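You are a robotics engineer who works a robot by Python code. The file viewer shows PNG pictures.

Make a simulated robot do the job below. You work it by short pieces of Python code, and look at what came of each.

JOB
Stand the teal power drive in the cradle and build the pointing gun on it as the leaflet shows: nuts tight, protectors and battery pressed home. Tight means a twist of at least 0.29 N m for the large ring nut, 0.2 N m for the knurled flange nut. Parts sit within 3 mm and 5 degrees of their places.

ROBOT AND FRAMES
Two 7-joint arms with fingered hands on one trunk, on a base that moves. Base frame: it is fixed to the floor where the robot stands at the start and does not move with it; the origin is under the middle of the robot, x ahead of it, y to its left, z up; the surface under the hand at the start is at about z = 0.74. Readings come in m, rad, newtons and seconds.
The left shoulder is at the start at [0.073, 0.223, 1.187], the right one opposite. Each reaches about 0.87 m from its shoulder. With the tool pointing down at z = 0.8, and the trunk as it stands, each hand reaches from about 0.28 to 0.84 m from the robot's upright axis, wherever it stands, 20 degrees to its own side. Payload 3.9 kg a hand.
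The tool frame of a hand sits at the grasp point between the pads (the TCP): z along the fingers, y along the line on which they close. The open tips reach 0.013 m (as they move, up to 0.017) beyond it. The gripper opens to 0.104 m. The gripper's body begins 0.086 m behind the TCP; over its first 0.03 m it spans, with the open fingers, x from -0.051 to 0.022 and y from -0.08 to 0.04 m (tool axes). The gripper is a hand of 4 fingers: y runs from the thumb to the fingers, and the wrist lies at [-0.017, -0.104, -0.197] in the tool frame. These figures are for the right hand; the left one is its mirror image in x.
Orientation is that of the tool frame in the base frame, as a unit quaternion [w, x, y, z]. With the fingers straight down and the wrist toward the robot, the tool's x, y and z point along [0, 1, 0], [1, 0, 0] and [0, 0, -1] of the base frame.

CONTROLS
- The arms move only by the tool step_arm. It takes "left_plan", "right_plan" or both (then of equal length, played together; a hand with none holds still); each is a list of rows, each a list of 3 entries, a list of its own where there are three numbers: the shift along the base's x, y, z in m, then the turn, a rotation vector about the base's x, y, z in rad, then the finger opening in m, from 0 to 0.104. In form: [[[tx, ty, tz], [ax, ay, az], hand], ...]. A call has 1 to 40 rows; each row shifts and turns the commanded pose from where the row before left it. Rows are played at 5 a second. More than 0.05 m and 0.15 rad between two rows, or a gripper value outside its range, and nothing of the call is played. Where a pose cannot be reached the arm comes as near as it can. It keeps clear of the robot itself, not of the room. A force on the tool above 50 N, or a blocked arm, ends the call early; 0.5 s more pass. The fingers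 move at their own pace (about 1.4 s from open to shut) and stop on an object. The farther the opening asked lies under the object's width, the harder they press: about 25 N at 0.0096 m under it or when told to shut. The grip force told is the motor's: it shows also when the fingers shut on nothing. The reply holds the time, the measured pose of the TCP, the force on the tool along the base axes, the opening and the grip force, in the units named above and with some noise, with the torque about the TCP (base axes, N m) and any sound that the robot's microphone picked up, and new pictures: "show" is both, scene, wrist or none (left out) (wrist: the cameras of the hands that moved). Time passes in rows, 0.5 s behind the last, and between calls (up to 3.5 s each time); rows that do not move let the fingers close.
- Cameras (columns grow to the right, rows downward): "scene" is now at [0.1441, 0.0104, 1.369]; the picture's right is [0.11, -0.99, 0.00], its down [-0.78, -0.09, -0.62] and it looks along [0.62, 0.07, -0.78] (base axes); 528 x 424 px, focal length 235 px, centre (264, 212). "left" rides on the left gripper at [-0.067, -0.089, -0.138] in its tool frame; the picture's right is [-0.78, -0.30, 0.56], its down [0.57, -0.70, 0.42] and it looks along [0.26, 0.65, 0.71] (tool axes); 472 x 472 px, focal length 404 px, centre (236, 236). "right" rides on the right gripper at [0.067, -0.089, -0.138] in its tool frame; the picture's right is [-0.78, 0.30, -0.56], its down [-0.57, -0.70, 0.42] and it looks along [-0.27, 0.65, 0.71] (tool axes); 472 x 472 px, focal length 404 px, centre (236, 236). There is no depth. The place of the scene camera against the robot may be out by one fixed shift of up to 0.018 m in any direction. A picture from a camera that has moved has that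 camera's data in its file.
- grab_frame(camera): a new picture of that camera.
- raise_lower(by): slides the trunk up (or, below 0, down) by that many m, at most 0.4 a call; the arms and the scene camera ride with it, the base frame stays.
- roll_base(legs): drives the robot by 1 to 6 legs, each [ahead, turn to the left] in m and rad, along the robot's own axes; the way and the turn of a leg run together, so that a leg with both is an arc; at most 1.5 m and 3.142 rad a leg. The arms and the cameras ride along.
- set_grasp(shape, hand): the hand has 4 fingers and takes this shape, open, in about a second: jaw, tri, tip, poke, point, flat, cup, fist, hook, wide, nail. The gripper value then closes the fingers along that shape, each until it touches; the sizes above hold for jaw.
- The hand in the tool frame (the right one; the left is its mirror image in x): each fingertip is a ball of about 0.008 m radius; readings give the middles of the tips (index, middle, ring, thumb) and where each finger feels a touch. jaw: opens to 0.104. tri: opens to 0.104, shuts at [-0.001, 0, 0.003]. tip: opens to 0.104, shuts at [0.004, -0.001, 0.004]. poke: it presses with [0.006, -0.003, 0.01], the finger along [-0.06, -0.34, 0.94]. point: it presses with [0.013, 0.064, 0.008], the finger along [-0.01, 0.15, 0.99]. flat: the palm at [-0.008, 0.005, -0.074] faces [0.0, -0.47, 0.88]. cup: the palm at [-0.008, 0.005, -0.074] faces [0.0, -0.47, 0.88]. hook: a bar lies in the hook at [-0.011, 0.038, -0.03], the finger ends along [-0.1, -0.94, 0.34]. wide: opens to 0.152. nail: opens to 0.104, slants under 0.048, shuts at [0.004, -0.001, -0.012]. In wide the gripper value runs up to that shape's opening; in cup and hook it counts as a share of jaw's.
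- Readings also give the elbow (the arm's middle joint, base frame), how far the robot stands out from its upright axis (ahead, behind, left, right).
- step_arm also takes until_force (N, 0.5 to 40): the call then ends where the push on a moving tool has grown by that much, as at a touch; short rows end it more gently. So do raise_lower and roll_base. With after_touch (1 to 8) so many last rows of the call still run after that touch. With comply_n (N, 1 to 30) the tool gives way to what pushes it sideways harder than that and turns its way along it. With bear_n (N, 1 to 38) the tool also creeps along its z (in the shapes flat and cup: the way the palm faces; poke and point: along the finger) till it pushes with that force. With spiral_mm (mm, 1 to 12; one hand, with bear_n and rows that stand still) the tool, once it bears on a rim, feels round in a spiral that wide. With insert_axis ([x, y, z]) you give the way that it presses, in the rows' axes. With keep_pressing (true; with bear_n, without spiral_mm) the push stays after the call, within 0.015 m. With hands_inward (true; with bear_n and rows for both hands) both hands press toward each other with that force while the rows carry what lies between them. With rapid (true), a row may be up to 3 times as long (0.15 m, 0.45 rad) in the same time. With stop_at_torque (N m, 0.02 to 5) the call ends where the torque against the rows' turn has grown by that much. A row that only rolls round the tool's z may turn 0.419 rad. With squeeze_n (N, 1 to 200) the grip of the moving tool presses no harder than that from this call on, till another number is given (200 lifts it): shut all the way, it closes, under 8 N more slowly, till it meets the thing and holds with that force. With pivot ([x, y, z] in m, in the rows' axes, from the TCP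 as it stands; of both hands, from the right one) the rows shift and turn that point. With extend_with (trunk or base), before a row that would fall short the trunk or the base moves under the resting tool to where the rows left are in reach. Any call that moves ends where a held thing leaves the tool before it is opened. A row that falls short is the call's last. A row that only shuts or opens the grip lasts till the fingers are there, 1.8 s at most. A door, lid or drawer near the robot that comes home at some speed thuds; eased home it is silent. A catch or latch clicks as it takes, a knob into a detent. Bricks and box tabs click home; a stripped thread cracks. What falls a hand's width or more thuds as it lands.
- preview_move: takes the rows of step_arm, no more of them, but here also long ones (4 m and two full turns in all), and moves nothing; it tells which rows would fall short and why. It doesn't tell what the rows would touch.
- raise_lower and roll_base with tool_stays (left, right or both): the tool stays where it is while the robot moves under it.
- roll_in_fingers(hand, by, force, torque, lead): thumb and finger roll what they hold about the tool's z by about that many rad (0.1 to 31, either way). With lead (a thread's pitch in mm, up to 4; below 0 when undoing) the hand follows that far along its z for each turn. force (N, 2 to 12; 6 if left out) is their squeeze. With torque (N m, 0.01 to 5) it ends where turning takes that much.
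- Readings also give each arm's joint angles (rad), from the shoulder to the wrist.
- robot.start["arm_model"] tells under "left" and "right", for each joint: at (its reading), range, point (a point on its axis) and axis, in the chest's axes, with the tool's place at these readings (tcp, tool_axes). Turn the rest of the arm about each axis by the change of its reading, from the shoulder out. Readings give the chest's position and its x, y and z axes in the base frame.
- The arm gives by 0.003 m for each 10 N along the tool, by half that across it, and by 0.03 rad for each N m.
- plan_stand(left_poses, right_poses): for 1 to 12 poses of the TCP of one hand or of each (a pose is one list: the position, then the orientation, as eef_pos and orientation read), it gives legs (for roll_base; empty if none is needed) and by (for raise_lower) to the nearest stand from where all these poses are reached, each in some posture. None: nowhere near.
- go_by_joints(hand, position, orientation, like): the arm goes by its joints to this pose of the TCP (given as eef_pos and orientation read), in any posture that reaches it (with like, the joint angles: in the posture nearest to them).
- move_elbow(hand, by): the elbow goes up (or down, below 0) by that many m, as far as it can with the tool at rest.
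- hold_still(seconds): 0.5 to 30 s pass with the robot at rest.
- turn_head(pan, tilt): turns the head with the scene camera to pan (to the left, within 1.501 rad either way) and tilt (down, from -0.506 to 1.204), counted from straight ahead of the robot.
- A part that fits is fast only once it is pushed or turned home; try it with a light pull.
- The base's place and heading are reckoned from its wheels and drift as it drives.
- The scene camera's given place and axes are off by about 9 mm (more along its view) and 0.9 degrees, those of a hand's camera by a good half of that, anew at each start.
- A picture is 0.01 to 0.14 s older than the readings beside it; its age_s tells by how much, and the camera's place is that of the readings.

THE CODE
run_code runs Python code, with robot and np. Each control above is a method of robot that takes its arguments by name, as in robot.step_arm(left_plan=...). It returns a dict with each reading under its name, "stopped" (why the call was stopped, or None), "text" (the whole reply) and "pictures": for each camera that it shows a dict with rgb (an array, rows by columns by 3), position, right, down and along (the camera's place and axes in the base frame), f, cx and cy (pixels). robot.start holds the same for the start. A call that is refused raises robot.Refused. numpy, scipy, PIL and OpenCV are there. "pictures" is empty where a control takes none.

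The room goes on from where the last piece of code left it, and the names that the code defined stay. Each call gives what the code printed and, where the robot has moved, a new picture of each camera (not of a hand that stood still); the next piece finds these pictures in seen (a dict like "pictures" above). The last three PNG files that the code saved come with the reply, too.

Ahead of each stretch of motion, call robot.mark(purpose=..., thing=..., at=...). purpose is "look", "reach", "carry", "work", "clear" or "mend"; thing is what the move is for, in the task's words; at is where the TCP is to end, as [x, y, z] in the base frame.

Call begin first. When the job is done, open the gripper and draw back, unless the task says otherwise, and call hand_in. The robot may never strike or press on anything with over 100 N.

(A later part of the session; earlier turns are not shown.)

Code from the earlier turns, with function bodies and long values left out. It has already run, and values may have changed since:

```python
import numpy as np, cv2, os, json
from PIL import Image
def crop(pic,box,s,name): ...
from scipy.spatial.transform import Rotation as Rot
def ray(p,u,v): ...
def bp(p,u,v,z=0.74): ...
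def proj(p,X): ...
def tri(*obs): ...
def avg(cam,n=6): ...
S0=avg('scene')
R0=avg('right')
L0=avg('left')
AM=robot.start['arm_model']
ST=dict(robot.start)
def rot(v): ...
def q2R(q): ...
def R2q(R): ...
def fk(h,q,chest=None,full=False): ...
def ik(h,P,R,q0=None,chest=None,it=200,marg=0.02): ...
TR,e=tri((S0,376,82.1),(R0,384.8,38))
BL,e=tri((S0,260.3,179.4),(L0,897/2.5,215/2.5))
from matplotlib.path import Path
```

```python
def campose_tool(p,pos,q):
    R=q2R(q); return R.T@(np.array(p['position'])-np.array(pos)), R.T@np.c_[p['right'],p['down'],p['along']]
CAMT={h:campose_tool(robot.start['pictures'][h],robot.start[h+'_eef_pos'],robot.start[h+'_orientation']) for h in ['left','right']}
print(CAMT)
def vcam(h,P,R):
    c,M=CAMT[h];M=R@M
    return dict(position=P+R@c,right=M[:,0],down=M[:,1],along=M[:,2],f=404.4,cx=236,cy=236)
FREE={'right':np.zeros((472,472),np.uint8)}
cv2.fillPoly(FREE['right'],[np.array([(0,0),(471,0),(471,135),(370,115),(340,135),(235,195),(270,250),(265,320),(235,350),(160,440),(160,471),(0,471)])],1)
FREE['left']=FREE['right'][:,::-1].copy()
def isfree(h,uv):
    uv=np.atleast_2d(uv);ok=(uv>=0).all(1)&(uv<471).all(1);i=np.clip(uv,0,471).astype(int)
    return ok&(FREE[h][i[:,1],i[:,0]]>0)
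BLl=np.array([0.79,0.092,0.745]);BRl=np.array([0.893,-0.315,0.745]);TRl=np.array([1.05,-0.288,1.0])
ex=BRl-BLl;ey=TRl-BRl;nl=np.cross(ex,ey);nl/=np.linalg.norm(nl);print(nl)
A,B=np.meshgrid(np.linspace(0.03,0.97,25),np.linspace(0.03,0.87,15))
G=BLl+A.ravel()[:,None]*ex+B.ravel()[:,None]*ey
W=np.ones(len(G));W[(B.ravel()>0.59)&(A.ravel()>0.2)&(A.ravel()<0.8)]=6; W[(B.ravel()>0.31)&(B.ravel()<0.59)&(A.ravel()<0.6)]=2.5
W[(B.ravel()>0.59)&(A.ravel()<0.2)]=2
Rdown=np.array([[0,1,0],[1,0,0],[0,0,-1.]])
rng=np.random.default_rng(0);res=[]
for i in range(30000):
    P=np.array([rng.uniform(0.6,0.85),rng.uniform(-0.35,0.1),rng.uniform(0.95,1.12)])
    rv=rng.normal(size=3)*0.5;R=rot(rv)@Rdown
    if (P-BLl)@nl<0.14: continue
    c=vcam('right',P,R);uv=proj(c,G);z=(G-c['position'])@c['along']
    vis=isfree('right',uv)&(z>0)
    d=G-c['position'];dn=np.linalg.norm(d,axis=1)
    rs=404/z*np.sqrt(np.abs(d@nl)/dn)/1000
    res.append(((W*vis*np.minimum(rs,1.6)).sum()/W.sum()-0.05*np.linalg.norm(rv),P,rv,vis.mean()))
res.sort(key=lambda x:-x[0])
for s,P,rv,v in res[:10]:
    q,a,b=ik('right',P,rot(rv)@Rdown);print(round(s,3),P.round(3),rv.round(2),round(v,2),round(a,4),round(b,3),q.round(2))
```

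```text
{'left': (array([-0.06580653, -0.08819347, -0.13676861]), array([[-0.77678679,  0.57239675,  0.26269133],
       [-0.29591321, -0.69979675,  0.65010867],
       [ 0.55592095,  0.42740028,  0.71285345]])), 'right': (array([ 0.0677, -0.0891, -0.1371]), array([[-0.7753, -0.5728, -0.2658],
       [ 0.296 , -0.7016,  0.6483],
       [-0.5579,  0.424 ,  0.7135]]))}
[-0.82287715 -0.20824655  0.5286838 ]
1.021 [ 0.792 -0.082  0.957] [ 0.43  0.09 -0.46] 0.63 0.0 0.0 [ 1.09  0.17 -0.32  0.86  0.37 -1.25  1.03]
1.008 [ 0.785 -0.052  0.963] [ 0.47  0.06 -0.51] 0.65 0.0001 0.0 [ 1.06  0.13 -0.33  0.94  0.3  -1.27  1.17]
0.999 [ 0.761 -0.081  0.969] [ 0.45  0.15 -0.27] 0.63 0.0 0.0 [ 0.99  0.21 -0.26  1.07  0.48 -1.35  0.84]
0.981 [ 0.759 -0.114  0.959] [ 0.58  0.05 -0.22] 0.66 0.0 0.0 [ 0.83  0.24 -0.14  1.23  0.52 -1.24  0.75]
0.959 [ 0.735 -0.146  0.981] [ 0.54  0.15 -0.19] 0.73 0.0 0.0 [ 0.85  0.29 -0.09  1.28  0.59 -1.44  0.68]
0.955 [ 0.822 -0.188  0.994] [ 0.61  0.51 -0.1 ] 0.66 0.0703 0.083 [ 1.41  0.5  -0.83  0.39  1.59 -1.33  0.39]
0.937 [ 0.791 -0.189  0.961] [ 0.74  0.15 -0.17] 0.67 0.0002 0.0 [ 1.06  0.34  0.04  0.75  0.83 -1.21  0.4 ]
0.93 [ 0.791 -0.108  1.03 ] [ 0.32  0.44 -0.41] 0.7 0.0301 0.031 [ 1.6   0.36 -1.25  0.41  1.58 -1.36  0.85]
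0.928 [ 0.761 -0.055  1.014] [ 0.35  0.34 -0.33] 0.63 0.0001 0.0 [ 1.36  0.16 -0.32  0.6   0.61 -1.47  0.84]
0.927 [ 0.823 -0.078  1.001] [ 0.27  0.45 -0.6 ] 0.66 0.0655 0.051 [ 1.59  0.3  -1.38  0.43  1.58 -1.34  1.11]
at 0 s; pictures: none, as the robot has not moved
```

```python
from scipy.spatial.transform import Slerp
from scipy.interpolate import CubicSpline, PchipInterpolator
LOG=[]   # pictures with tool poses
CMD={h:[np.array(ST[h+'_eef_pos']),q2R(ST[h+'_orientation'])] for h in ['left','right']}
OPEN={'left':0.104,'right':0.104}
def upd(r):
    for k,v in r.items():
        if k not in('pictures','text'): ST[k]=v
    return r
def pose(h): return np.array(ST[h+'_eef_pos']),q2R(ST[h+'_orientation'])
def brief(r,hs=('left','right')):
    print('t',r.get('clock'),'stopped:',r.get('stopped'))
    for h in hs:
        print(' ',h,'P',np.round(r[h+'_eef_pos'],4).tolist(),'F',r[h+'_contact_force'],'T',r[h+'_wrist_torque'],'open',r[h+'_opening'],'grip',r[h+'_gripper_force'],'q',np.round(r[h+'_joint angles'],2).tolist())
    known=set(robot.start.keys())
    for k,v in r.items():
        if k not in known: print('  ',k,':',v)
def path(h,wps,v=0.04,w=0.12,n=None,ease=True):
    # wps: list of (P,R,open); smooth path from the commanded pose
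    P=[CMD[h][0]];R=[CMD[h][1]];O=[OPEN[h]]
    for wp in wps:
        P.append(np.array(wp[0],float) if wp[0] is not None else P[-1]);R.append(wp[1] if len(wp)>1 and wp[1] is not None else R[-1]);O.append(wp[2] if len(wp)>2 and wp[2] is not None else O[-1])
    c=[max(np.linalg.norm(P[i+1]-P[i])/v,np.linalg.norm(Rot.from_matrix(R[i+1]@R[i].T).as_rotvec())/w,0.3) for i in range(len(P)-1)]
    s=np.r_[0,np.cumsum(c)]
    N=n or int(np.ceil(s[-1]+(1.0 if ease else 0)))
    fp=PchipInterpolator(s,np.array(P));sl=Slerp(s,Rot.from_matrix(np.array(R)))
    while True:
        wts=np.ones(N)
        if ease and N>=3: wts[0]=0.55;wts[-1]=0.45
        t=np.clip(np.r_[0,np.cumsum(wts)]/wts.sum()*s[-1],0,s[-1])
        PP=fp(t);RR=sl(t);OO=np.interp(t,s,O)
        rows=[[(PP[i+1]-PP[i]).tolist(),(RR[i+1]*RR[i].inv()).as_rotvec().tolist(),float(OO[i+1])] for i in range(N)]
        if n or (max(np.linalg.norm(r[0]) for r in rows)<0.0495 and max(np.linalg.norm(r[1]) for r in rows)<0.148): break
        N+=1
    return rows
def play(left=None,right=None,quiet=False,**kw):
    a={}
    if left is not None:a['left_plan']=left
    if right is not None:a['right_plan']=right
    r=upd(robot.step_arm(**a,**kw))
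    for h,rows in(('left',left),('right',right)):
        if rows is None: continue
        for d,rv,o in rows: CMD[h]=[CMD[h][0]+np.array(d),rot(rv)@CMD[h][1]];OPEN[h]=o
        P,R=pose(h);dp=P-CMD[h][0];dr=Rot.from_matrix(R@CMD[h][1].T).as_rotvec()
        if not quiet: print(h,'meas-cmd mm',(dp*1000).round(1),'rad',dr.round(3))
        if r['stopped'] or any(k in kw for k in('bear_n','comply_n','pivot','extend_with')) or np.linalg.norm(dp)>0.005 or np.linalg.norm(dr)>0.04: CMD[h]=[P,R]
    if not quiet: brief(r,[h for h,x in(('left',left),('right',right)) if x is not None])
    return r
def move(left=None,right=None,v=0.04,w=0.12,**kw):
    pl={h:path(h,x,v,w) for h,x in(('left',left),('right',right)) if x is not None}
    N=max(len(x) for x in pl.values())
    pl={h:(pl[h] if len(pl[h])==N else path(h,x,v,w,n=N)) for h,x in(('left',left),('right',right)) if x is not None}
    for i in range(0,N,40):
        r=play(**{h:x[i:i+40] for h,x in pl.items()},**kw)
        if r['stopped']:break
    return r
def snap(cam,name,n=4):
    p=avg(cam,n);p['cam']=cam;p['name']=name;p['st']=dict(ST);LOG.append(p);PIC[name]=p;return p
PIC={}
for p,c,n in((S0,'scene','S0'),(R0,'right','R0'),(L0,'left','L0')): p['cam']=c;p['name']=n;p['st']=dict(ST);LOG.append(p);PIC[n]=p
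PR=np.array([0.76,-0.09,0.98]);RR_=rot([0.47,0.12,-0.3])@Rdown
PL=np.array([0.61,0.45,1.02])
print(ik('left',PL,Rdown))
pr=robot.preview_move(left_plan=path('left',[(PL,Rdown)],n=10),right_plan=path('right',[(PR,RR_)],n=10));print(pr['text'])
robot.mark(purpose='look',thing='leaflet',at=PR.tolist())
r=move(left=[(PL,Rdown)],right=[(PR,RR_)])
print(r['text'])
R1=snap('right','R1');L1=snap('left','L1');S1=snap('scene','S1')
crop(R1,(0,0,472,472),2.8,'a.png');crop(L1,(0,0,472,472),2.5,'b.png');crop(S1,(60,100,500,320),3,'c.png')
```

```text
(array([ 0.65171449,  0.37421898,  0.46108722,  1.64572656,  0.29170481,
       -1.76551036, -0.23869544]), np.float64(1.0110915697973318e-05), np.float64(1.5429762614496195e-05))
every row is in reach
left fingertips at the last pose, as now bent (base frame): [[0.67, 0.438, 1.017], [0.671, 0.461, 1.016], [0.671, 0.485, 1.02], [0.551, 0.45, 1.019]]
right fingertips at the last pose, as now bent (base frame): [[0.82, -0.093, 0.972], [0.814, -0.112, 0.961], [0.805, -0.134, 0.954], [0.703, -0.074, 0.99]]
left meas-cmd mm [0.6 0.8 0. ] rad [ 0.     0.003 -0.   ]
right meas-cmd mm [ 2.5  1.6 -1.2] rad [-0.002  0.003  0.001]
t 2.3 stopped: None
  left P [0.6106, 0.4508, 1.02] F [-0.2, 0.5, 0.6] T [0.01, 0.0, -0.01] open 0.1039 grip 0.0 q [0.58, 0.5, 0.36, 1.66, 0.44, -1.72, -0.13]
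  right P [0.7625, -0.0884, 0.9788] F [-0.9, -0.3, 0.1] T [-0.01, 0.0, 0.0] open 0.1036 grip 0.2 q [0.97, 0.21, -0.23, 1.11, 0.45, -1.36, 0.87]
   left joints allow a turn about the tool's z of : [1.571, -2.618]
   right joints allow a turn about the tool's z of : [0.873, -1.222]
clock: 2.3
left_eef_pos: [0.6106, 0.4508, 1.02]
left_orientation: [-0.001, 0.707, 0.707, -0.001]
left_contact_force: [-0.2, 0.5, 0.6]
left_wrist_torque: [0.01, 0.0, -0.01]
left_opening: 0.1039
left_gripper_force: 0.0
left_shape: jaw
left_fingertips: [[-0.0117, 0.0588, 0.0029], [0.0112, 0.0601, 0.0043], [0.035, 0.0603, -0.0006], [-0.0001, -0.0608, 0.0016]]
left_joint angles: [0.576, 0.496, 0.363, 1.663, 0.445, -1.721, -0.126]
left_elbow: [0.258, 0.3491, 0.9972]
right_eef_pos: [0.7625, -0.0884, 0.9788]
right_orientation: [-0.206, 0.783, 0.574, 0.12]
right_contact_force: [-0.9, -0.3, 0.1]
right_wrist_torque: [-0.01, 0.0, 0.0]
right_opening: 0.1036
right_gripper_force: 0.2
right_shape: jaw
right_fingertips: [[0.0119, 0.0584, 0.0028], [-0.0104, 0.0601, 0.0039], [-0.0351, 0.0604, -0.0001], [-0.0002, -0.0604, 0.0006]]
right_joint angles: [0.974, 0.211, -0.229, 1.114, 0.454, -1.363, 0.869]
right_elbow: [0.3406, -0.2322, 1.0559]
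left joints allow a turn about the tool's z of: [1.571, -2.618]
right joints allow a turn about the tool's z of: [0.873, -1.222]
trunk travel left (down, up): [-0.64, 0.3]
robot x, y, heading: [-0.0027, -0.0016, -0.0]
stands out: [0.837, 0.235, 0.506, 0.301]
chest position: [-0.0001, 0.0007, 1.1862]
chest axes: [[1.0, 0.0001, 0.0], [-0.0001, 1.0, -0.0001], [0.0, 0.0001, 1.0]]
head pan, tilt: [0.11, 0.902]
at 2 s; pictures: scene, right, left, a.png, b.png, c.png
```

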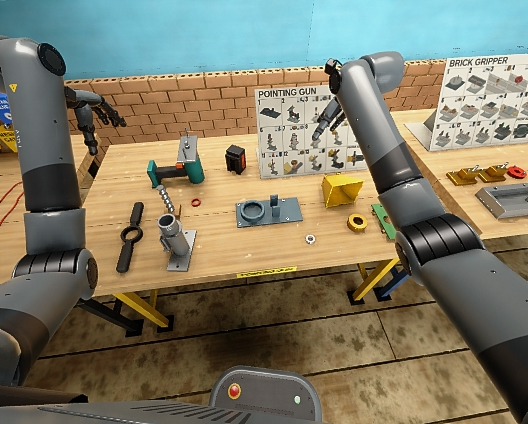

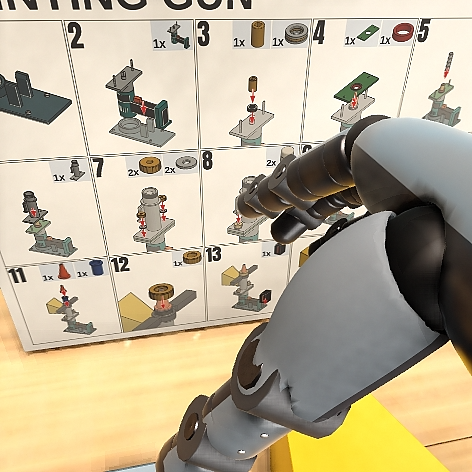

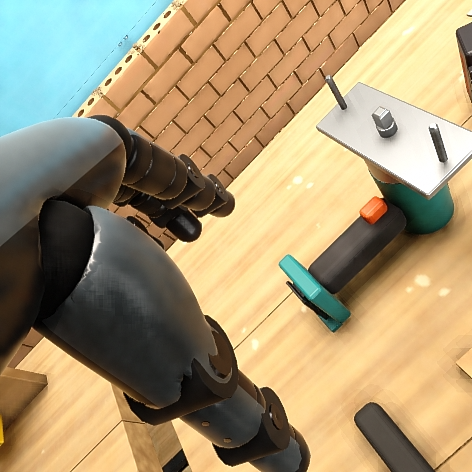

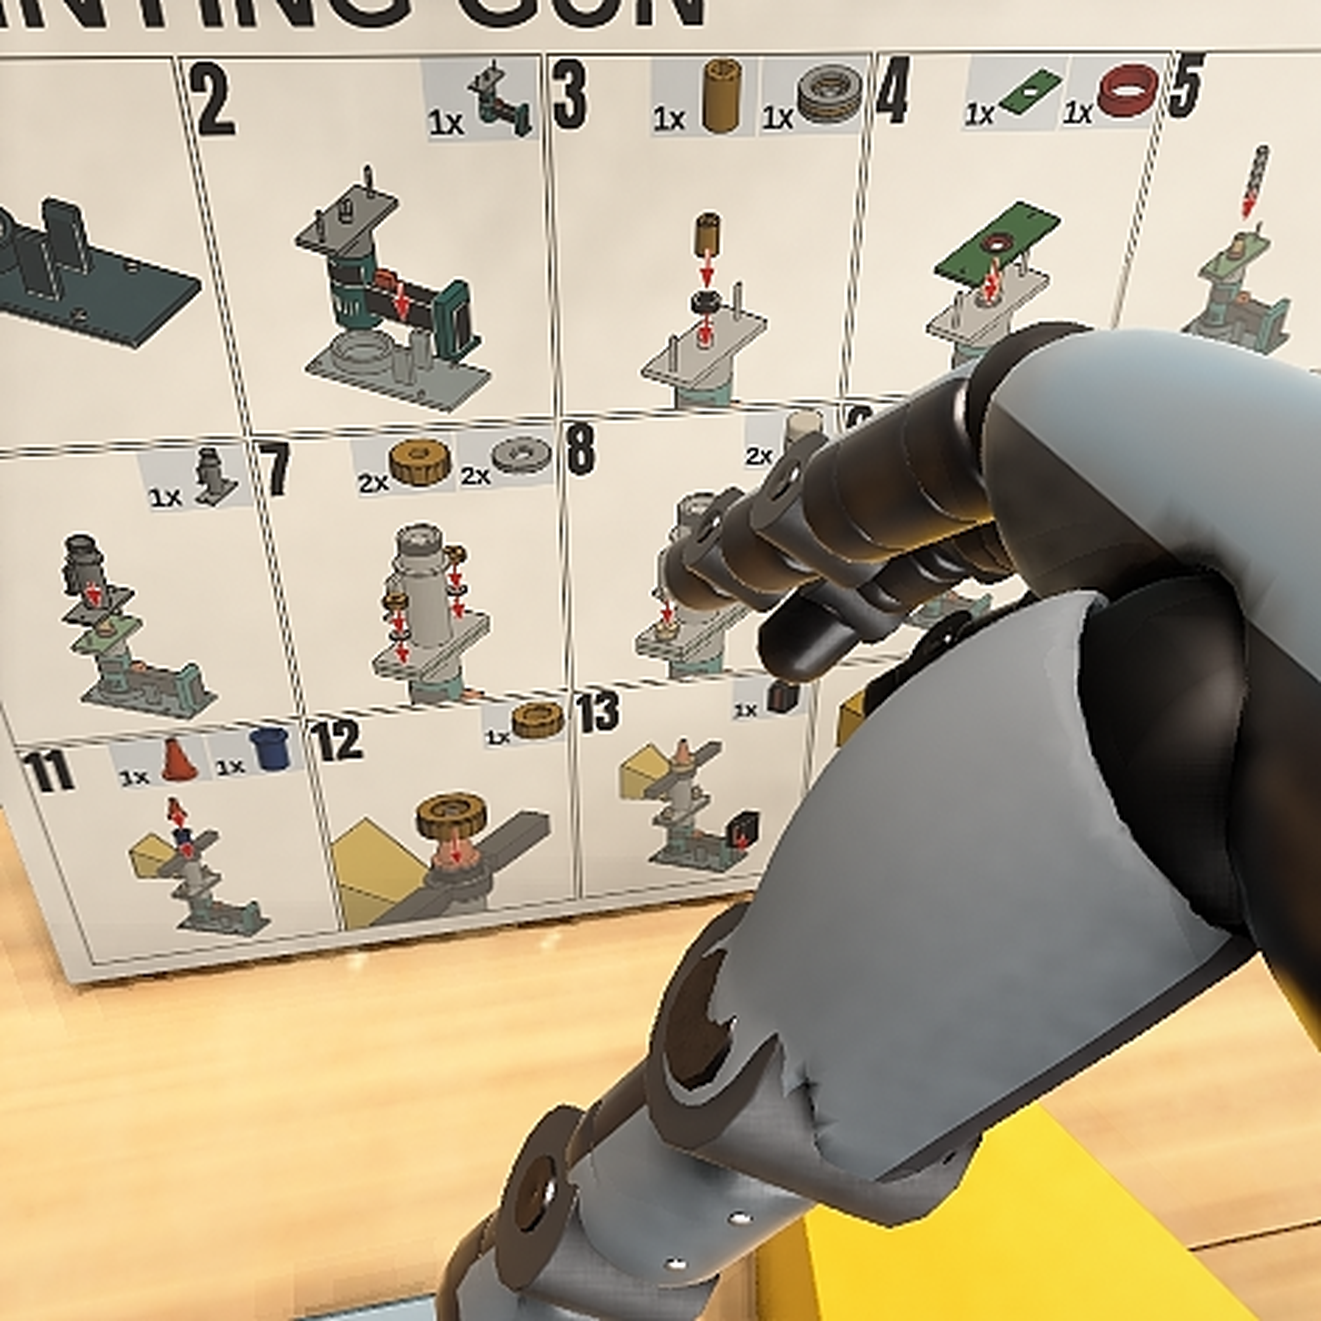

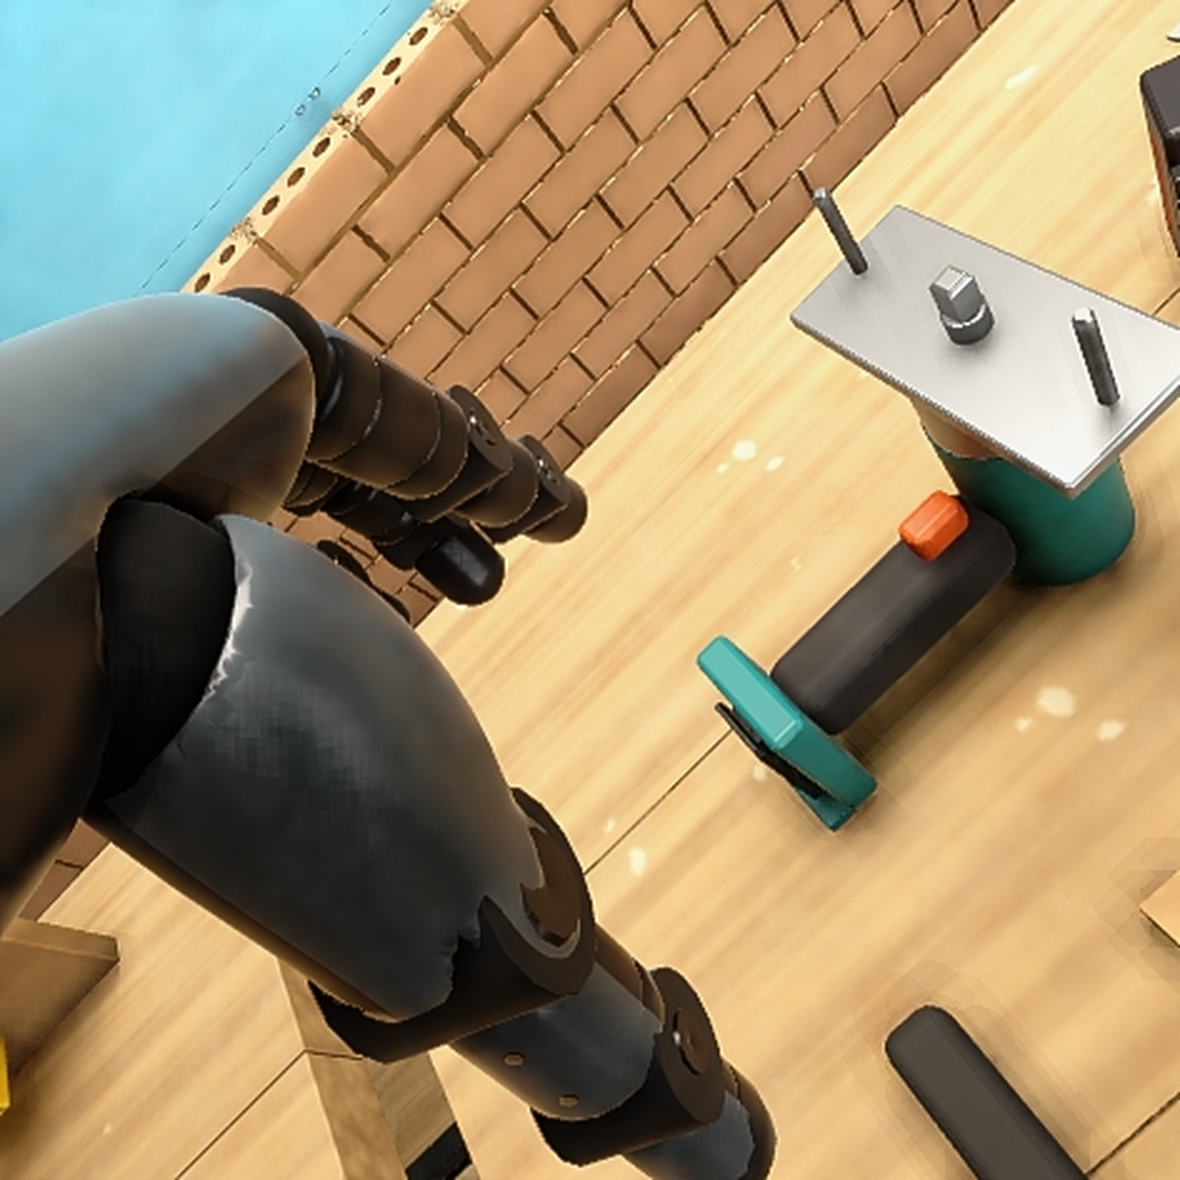

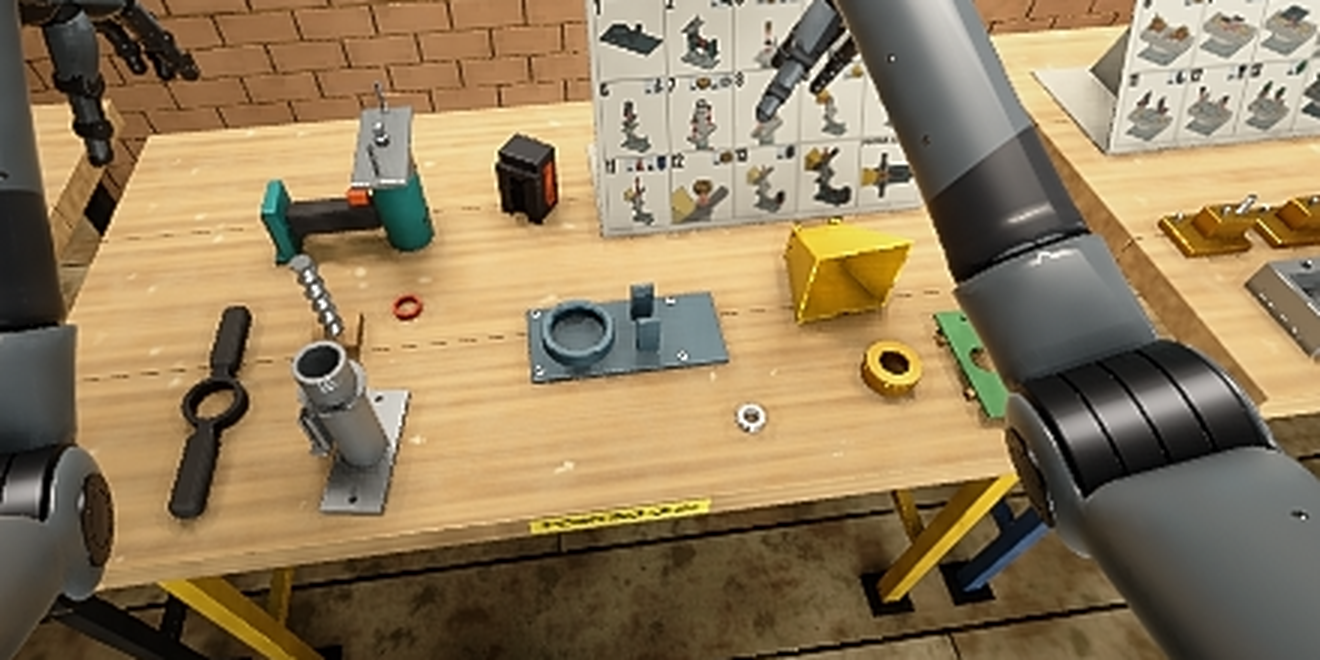

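```python
R1=snap('right','R1',12);LOG.pop()
crop(R1,(195,15,472,150),5.5,'a.png');crop(R1,(0,150,280,345),5,'b.png');crop(R0,(140,60,330,200),7,'c.png')
```

```text
at 2 s; pictures: a.png, b.png, c.png
```

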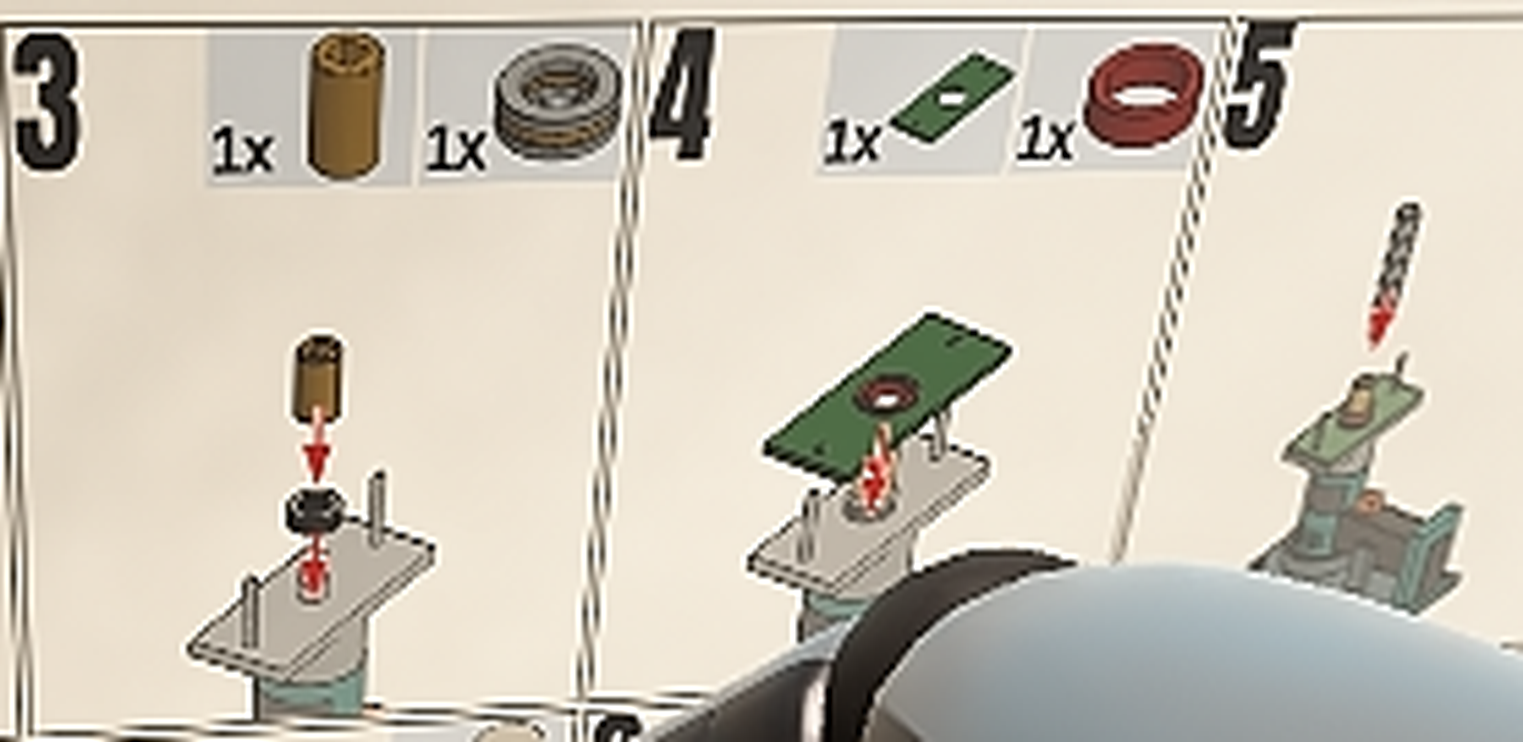

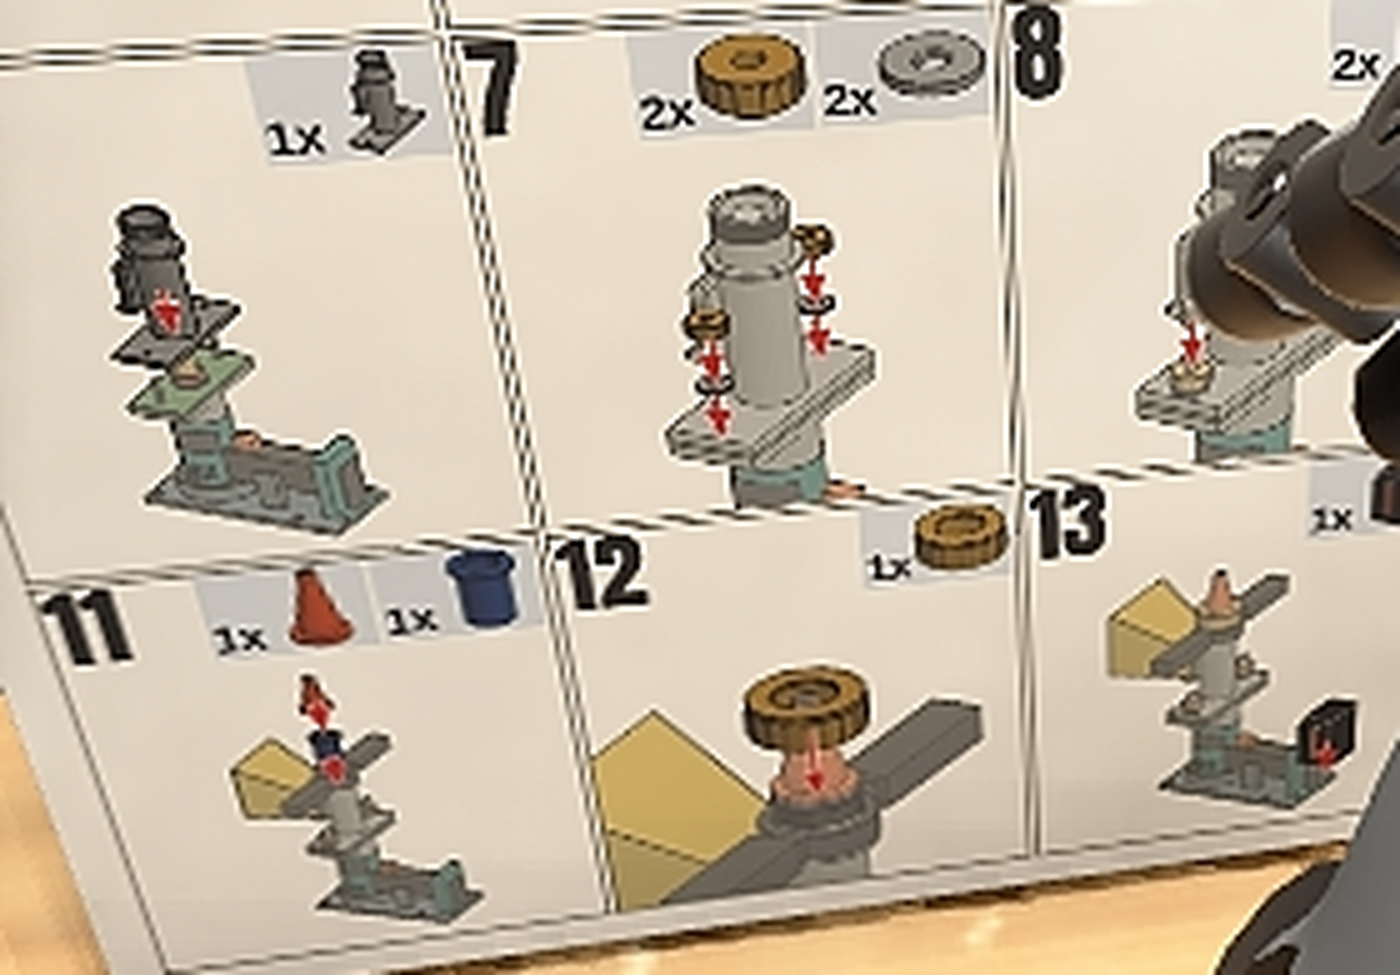

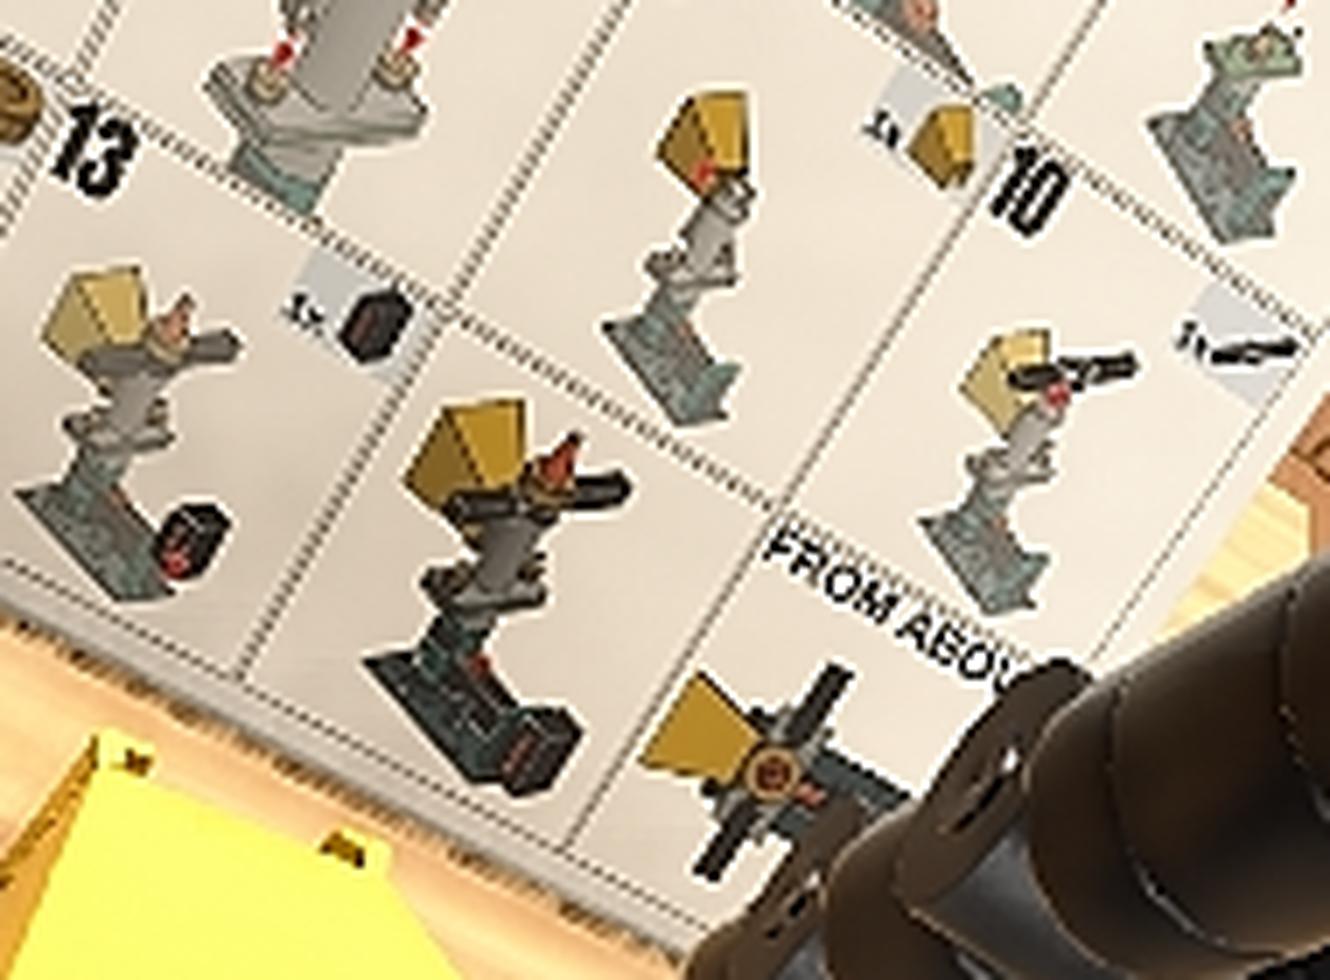

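```python
def ortho(p,x0,x1,y0,y1,z=0.74,s=1000,interp=cv2.INTER_CUBIC,mask=False):
    # picture up = +x, left = +y
    H=int(round((x1-x0)*s));Wd=int(round((y1-y0)*s))
    xs=x1-(np.arange(H)+0.5)/s;ys=y1-(np.arange(Wd)+0.5)/s
    X,Y=np.meshgrid(xs,ys,indexing='ij');Pw=np.c_[X.ravel(),Y.ravel(),np.full(X.size,z)]
    uv=proj(p,Pw);zz=(Pw-p['position'])@p['along'];uv[zz<=0]=-1000
    m=(uv-0.5).reshape(H,Wd,2).astype(np.float32)
    im=cv2.remap(p['rgb'],m[...,0],m[...,1],interp)
    if mask:
        if p.get('cam') in FREE: ok=isfree(p['cam'],uv).reshape(H,Wd)
        else: ok=((uv>0).all(1)&(uv[:,0]<527)&(uv[:,1]<423)).reshape(H,Wd)
        return im,ok
    return im
def save(im,name,s=1):
    im=Image.fromarray(im)
    if s!=1: im=im.resize((int(im.width*s),int(im.height*s)),Image.LANCZOS)
    im.save(name)
o=[ortho(p,0.3,1.1,-0.65,0.7) for p in (S1,L0,R0,L1)]
save(o[0],'a.png');save(np.vstack([np.hstack([o[1][:,:700],o[2][:,700:]]),np.hstack([o[3][:,:700],ortho(R1,0.3,1.1,-0.65,0.7)[:,700:]])]),'b.png')
```

```text
at 2 s; pictures: a.png, b.png
```

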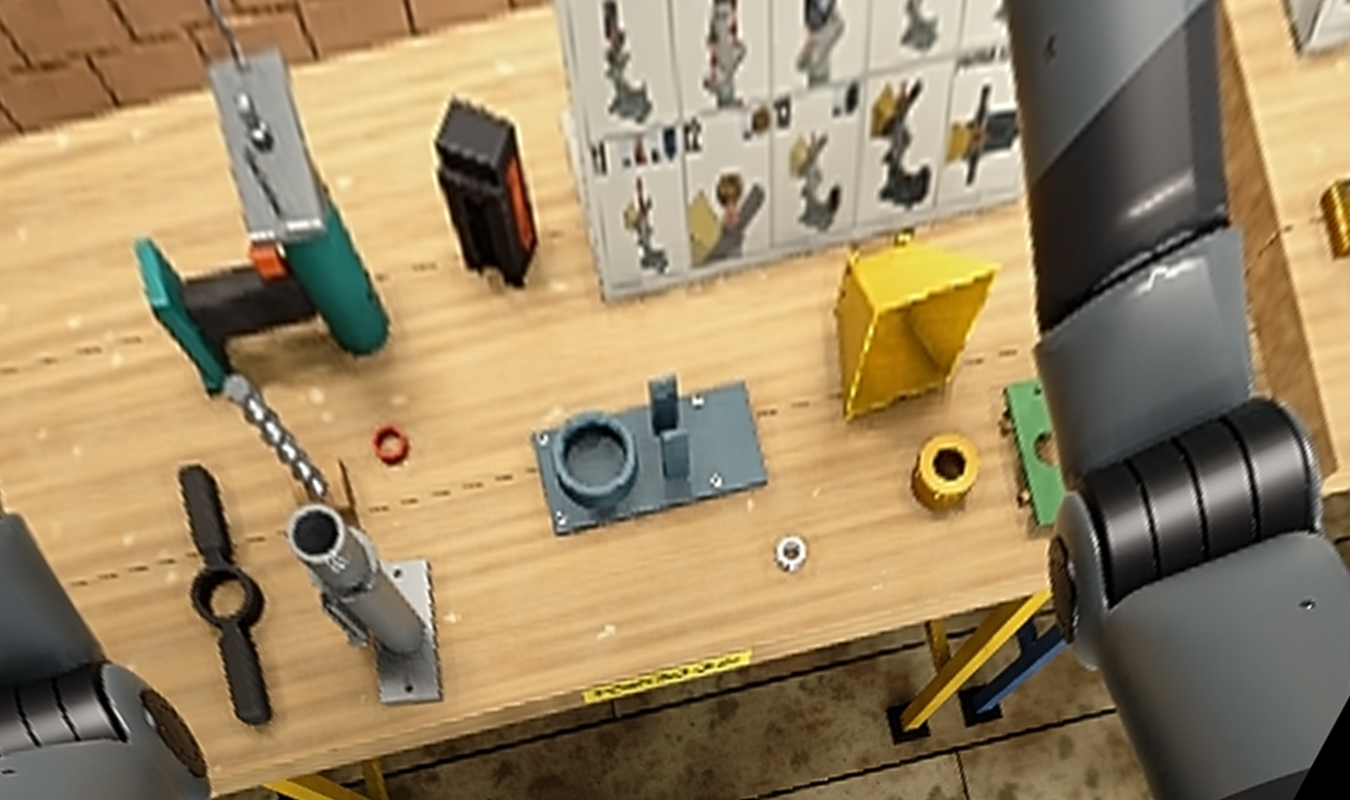

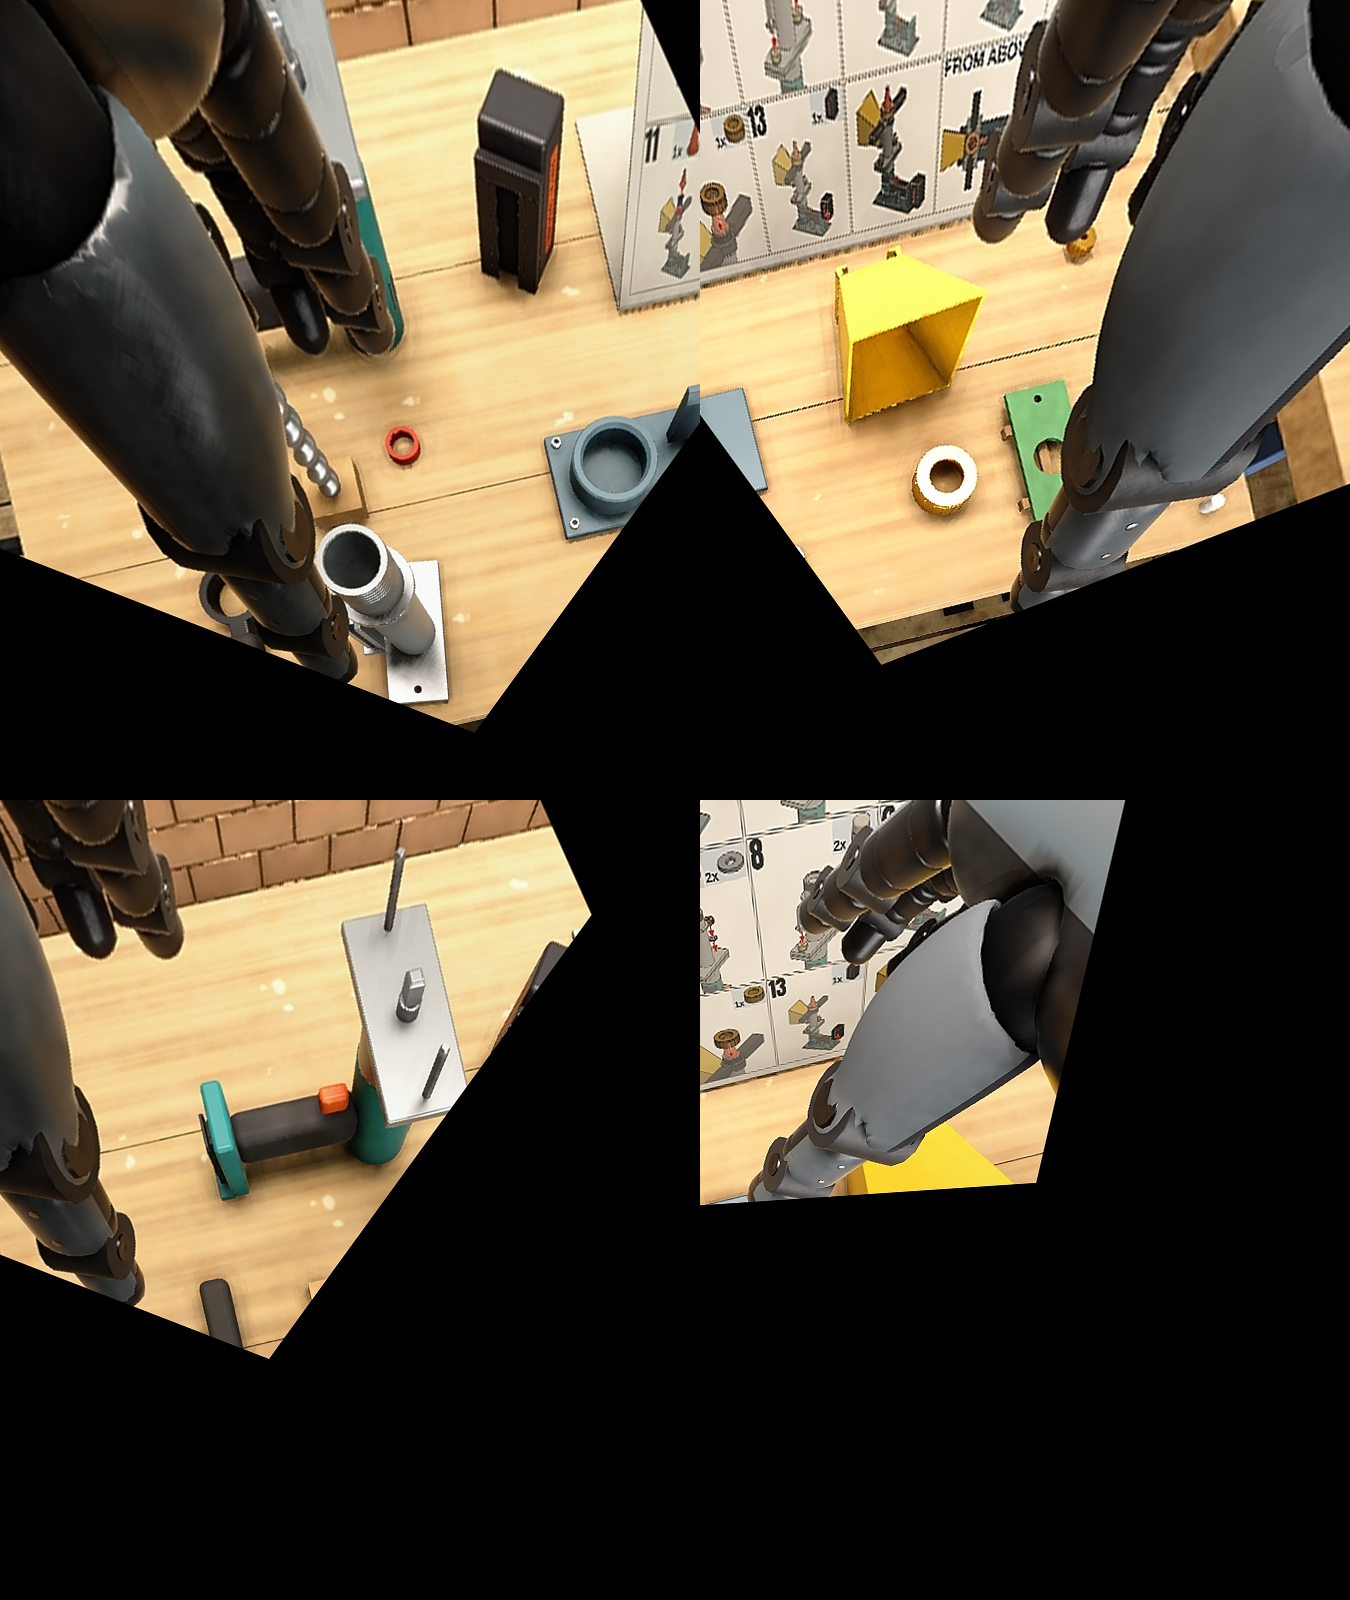

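```python
def Rz(a): return rot([0,0,a])
def yawR(deg): return Rz(np.radians(deg))@Rdown
best=[]
Gt=np.array([[x,y,0.74] for x in np.linspace(0.52,0.98,10) for y in np.linspace(-0.6,-0.3,8) if (-0.235*x+0.972*y)>-0.72])
for x in (0.42,0.48,0.54):
  for y in (-0.4,-0.46,-0.52,-0.58):
    for z in (1.0,1.05):
      for yw in (-45,-30,-15,0):
        c=vcam('right',np.array([x,y,z]),yawR(yw));best.append((isfree('right',proj(c,Gt)).mean(),x,y,z,yw))
best.sort(reverse=True)
for b in best[:12]: print(b,ik('right',np.array(b[1:4]),yawR(b[4])))
ps=[robot.grab_frame(camera='right')['pictures']['right'] for i in range(5)]
print([p['position'] for p in ps],[p['along'] for p in ps])
print(bp(S1,356,298,0),bp(S1,163,324,0),bp(S1,390,260,0.7),bp(S1,117,294,0.7))
```

```text
(np.float64(0.9848484848484849), 0.42, -0.46, 1.05, 0) (array([ 0.0651486 ,  0.64240508,  0.6520316 ,  2.3015066 ,  0.88267893,
       -1.92439856,  0.05239079]), np.float64(3.396580861895183e-05), np.float64(7.969876416286803e-05))
(np.float64(0.9696969696969697), 0.42, -0.4, 1.05, -15) (array([ 0.05965773,  0.61292917,  0.42925177,  2.47951227,  0.62067154,
       -1.98349343,  0.4241391 ]), np.float64(1.5935451666813233e-05), np.float64(3.059407379227591e-05))
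(np.float64(0.9696969696969697), 0.42, -0.4, 1.0, -15) (array([-0.08783211,  0.55342213,  0.36704258,  2.47843646,  0.52859784,
       -1.8190338 ,  0.39179253]), np.float64(1.4827518448328685e-05), np.float64(2.653516143371583e-05))
(np.float64(0.9696969696969697), 0.42, -0.46, 1.0, 0) (array([-0.08434393,  0.6044437 ,  0.59895623,  2.30808993,  0.84632098,
       -1.75625434,  0.02318488]), np.float64(2.6136450886548867e-05), np.float64(6.855507652273368e-05))
(np.float64(0.9393939393939394), 0.42, -0.52, 1.0, 0) (array([-0.0642955 ,  0.66789545,  0.69567537,  2.13975249,  0.91848681,
       -1.72830945, -0.10428225]), np.float64(6.181123335637072e-05), np.float64(0.00021407225084353208))
(np.float64(0.9242424242424242), 0.48, -0.4, 1.05, -15) (array([ 0.20765715,  0.64368833,  0.30638094,  2.29122856,  0.55287415,
       -1.92517161,  0.42836992]), np.float64(5.675592529637819e-06), np.float64(1.0437898253597084e-05))
(np.float64(0.9242424242424242), 0.48, -0.4, 1.0, -15) (array([ 0.06905287,  0.61878533,  0.25893691,  2.29316543,  0.5016344 ,
       -1.77290969,  0.42981224]), np.float64(9.52606291489487e-06), np.float64(1.4397679998075932e-05))
(np.float64(0.9242424242424242), 0.48, -0.46, 1.05, 0) (array([ 0.18308828,  0.7140016 ,  0.5042853 ,  2.13136001,  0.82810912,
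       -1.83616464,  0.07855706]), np.float64(2.3241225279015416e-05), np.float64(5.317822452578027e-05))
(np.float64(0.9242424242424242), 0.48, -0.46, 1.0, 0) (array([ 0.05626997,  0.68259376,  0.46182339,  2.13752863,  0.79795232,
       -1.69267724,  0.05986893]), np.float64(1.767008907811993e-05), np.float64(4.13397022120049e-05))
(np.float64(0.9242424242424242), 0.42, -0.4, 1.05, 0) (array([ 0.07868425,  0.58583202,  0.52384054,  2.44291013,  0.80371803,
       -1.96923272,  0.1828845 ]), np.float64(2.4296700669053392e-05), np.float64(6.53791682396319e-05))
(np.float64(0.9242424242424242), 0.42, -0.52, 1.05, 0) (array([ 0.06700196,  0.71385431,  0.74175289,  2.1308699 ,  0.93807441,
       -1.88021965, -0.07637528]), np.float64(8.745204543826229e-05), np.float64(0.0001689507579220219))
(np.float64(0.9090909090909091), 0.42, -0.46, 1.05, -15) (array([ 0.05933333,  0.627536  ,  0.57493715,  2.35051385,  0.67935232,
       -1.93899809,  0.26939343]), np.float64(1.441027623846443e-05), np.float64(3.1400046610080315e-05))
[array([ 0.7049, -0.0726,  1.1466]), array([ 0.7049, -0.0726,  1.1466]), array([ 0.7049, -0.0726,  1.1466]), array([ 0.7049, -0.0726,  1.1466]), array([ 0.7049, -0.0726,  1.1466])] [array([ 0.4979, -0.0605, -0.8652]), array([ 0.4979, -0.0605, -0.8652]), array([ 0.4979, -0.0605, -0.8652]), array([ 0.4979, -0.0605, -0.8652]), array([ 0.4979, -0.0605, -0.8652])]
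[ 0.65019906 -0.46732185  0.        ] [0.39364467 0.58684312 0.        ] [ 0.52313071 -0.34430496  0.7       ] [0.32783403 0.45217536 0.7       ]
at 2 s; pictures: none, as the robot has not moved
```

```python
P=np.array([0.47,-0.45,1.02])
robot.mark(purpose='look',thing='small parts at the right end',at=P.tolist())
r=move(right=[(P,yawR(-8))])
R2=snap('right','R2',8);S2=snap('scene','S2')
for p in LOG:
    if p['cam']!='scene':
        c,M=campose_tool(p,p['st'][p['cam']+'_eef_pos'],p['st'][p['cam']+'_orientation']);print(p['name'],c.round(4),M[:,2].round(4),M[:,0].round(4))
    else: print(p['name'],p['position'],p['along'],p['st']['chest position'])
crop(R2,(0,0,472,472),3,'a.png')
```

```text
right meas-cmd mm [-2.1  0.5 -0.3] rad [-0.    -0.003  0.005]
t 5.4 stopped: None
  right P [0.4679, -0.4495, 1.0197] F [-0.4, 0.1, 0.5] T [-0.02, 0.01, 0.02] open 0.1036 grip 0.0 q [0.07, 0.66, 0.45, 2.23, 0.7, -1.78, 0.2]
   right joints allow a turn about the tool's z of : [2.269, -3.491]
S0 [0.1441 0.0104 1.369 ] [ 0.6164  0.0683 -0.7845] [0.0001, 0.0006, 1.1859]
R0 [ 0.0677 -0.0891 -0.1371] [-0.2658  0.6483  0.7135] [-0.7753  0.296  -0.5579]
L0 [-0.0658 -0.0882 -0.1368] [0.2627 0.6501 0.7129] [-0.7768 -0.2959  0.5559]
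R1 [ 0.0667 -0.0897 -0.1386] [-0.2636  0.6479  0.7147] [-0.7757  0.298  -0.5562]
L1 [-0.0669 -0.0903 -0.1374] [0.2638 0.6485 0.714 ] [-0.7761 -0.2968  0.5563]
S1 [0.1439 0.0105 1.3694] [ 0.6165  0.0683 -0.7844] [-0.0001, 0.0007, 1.1862]
R2 [ 0.0661 -0.088  -0.1374] [-0.2653  0.6484  0.7136] [-0.776   0.2956 -0.5571]
S2 [0.1444 0.0105 1.3688] [ 0.6162  0.0682 -0.7846] [0.0003, 0.0007, 1.1856]
at 5 s; pictures: scene, right, a.png
```

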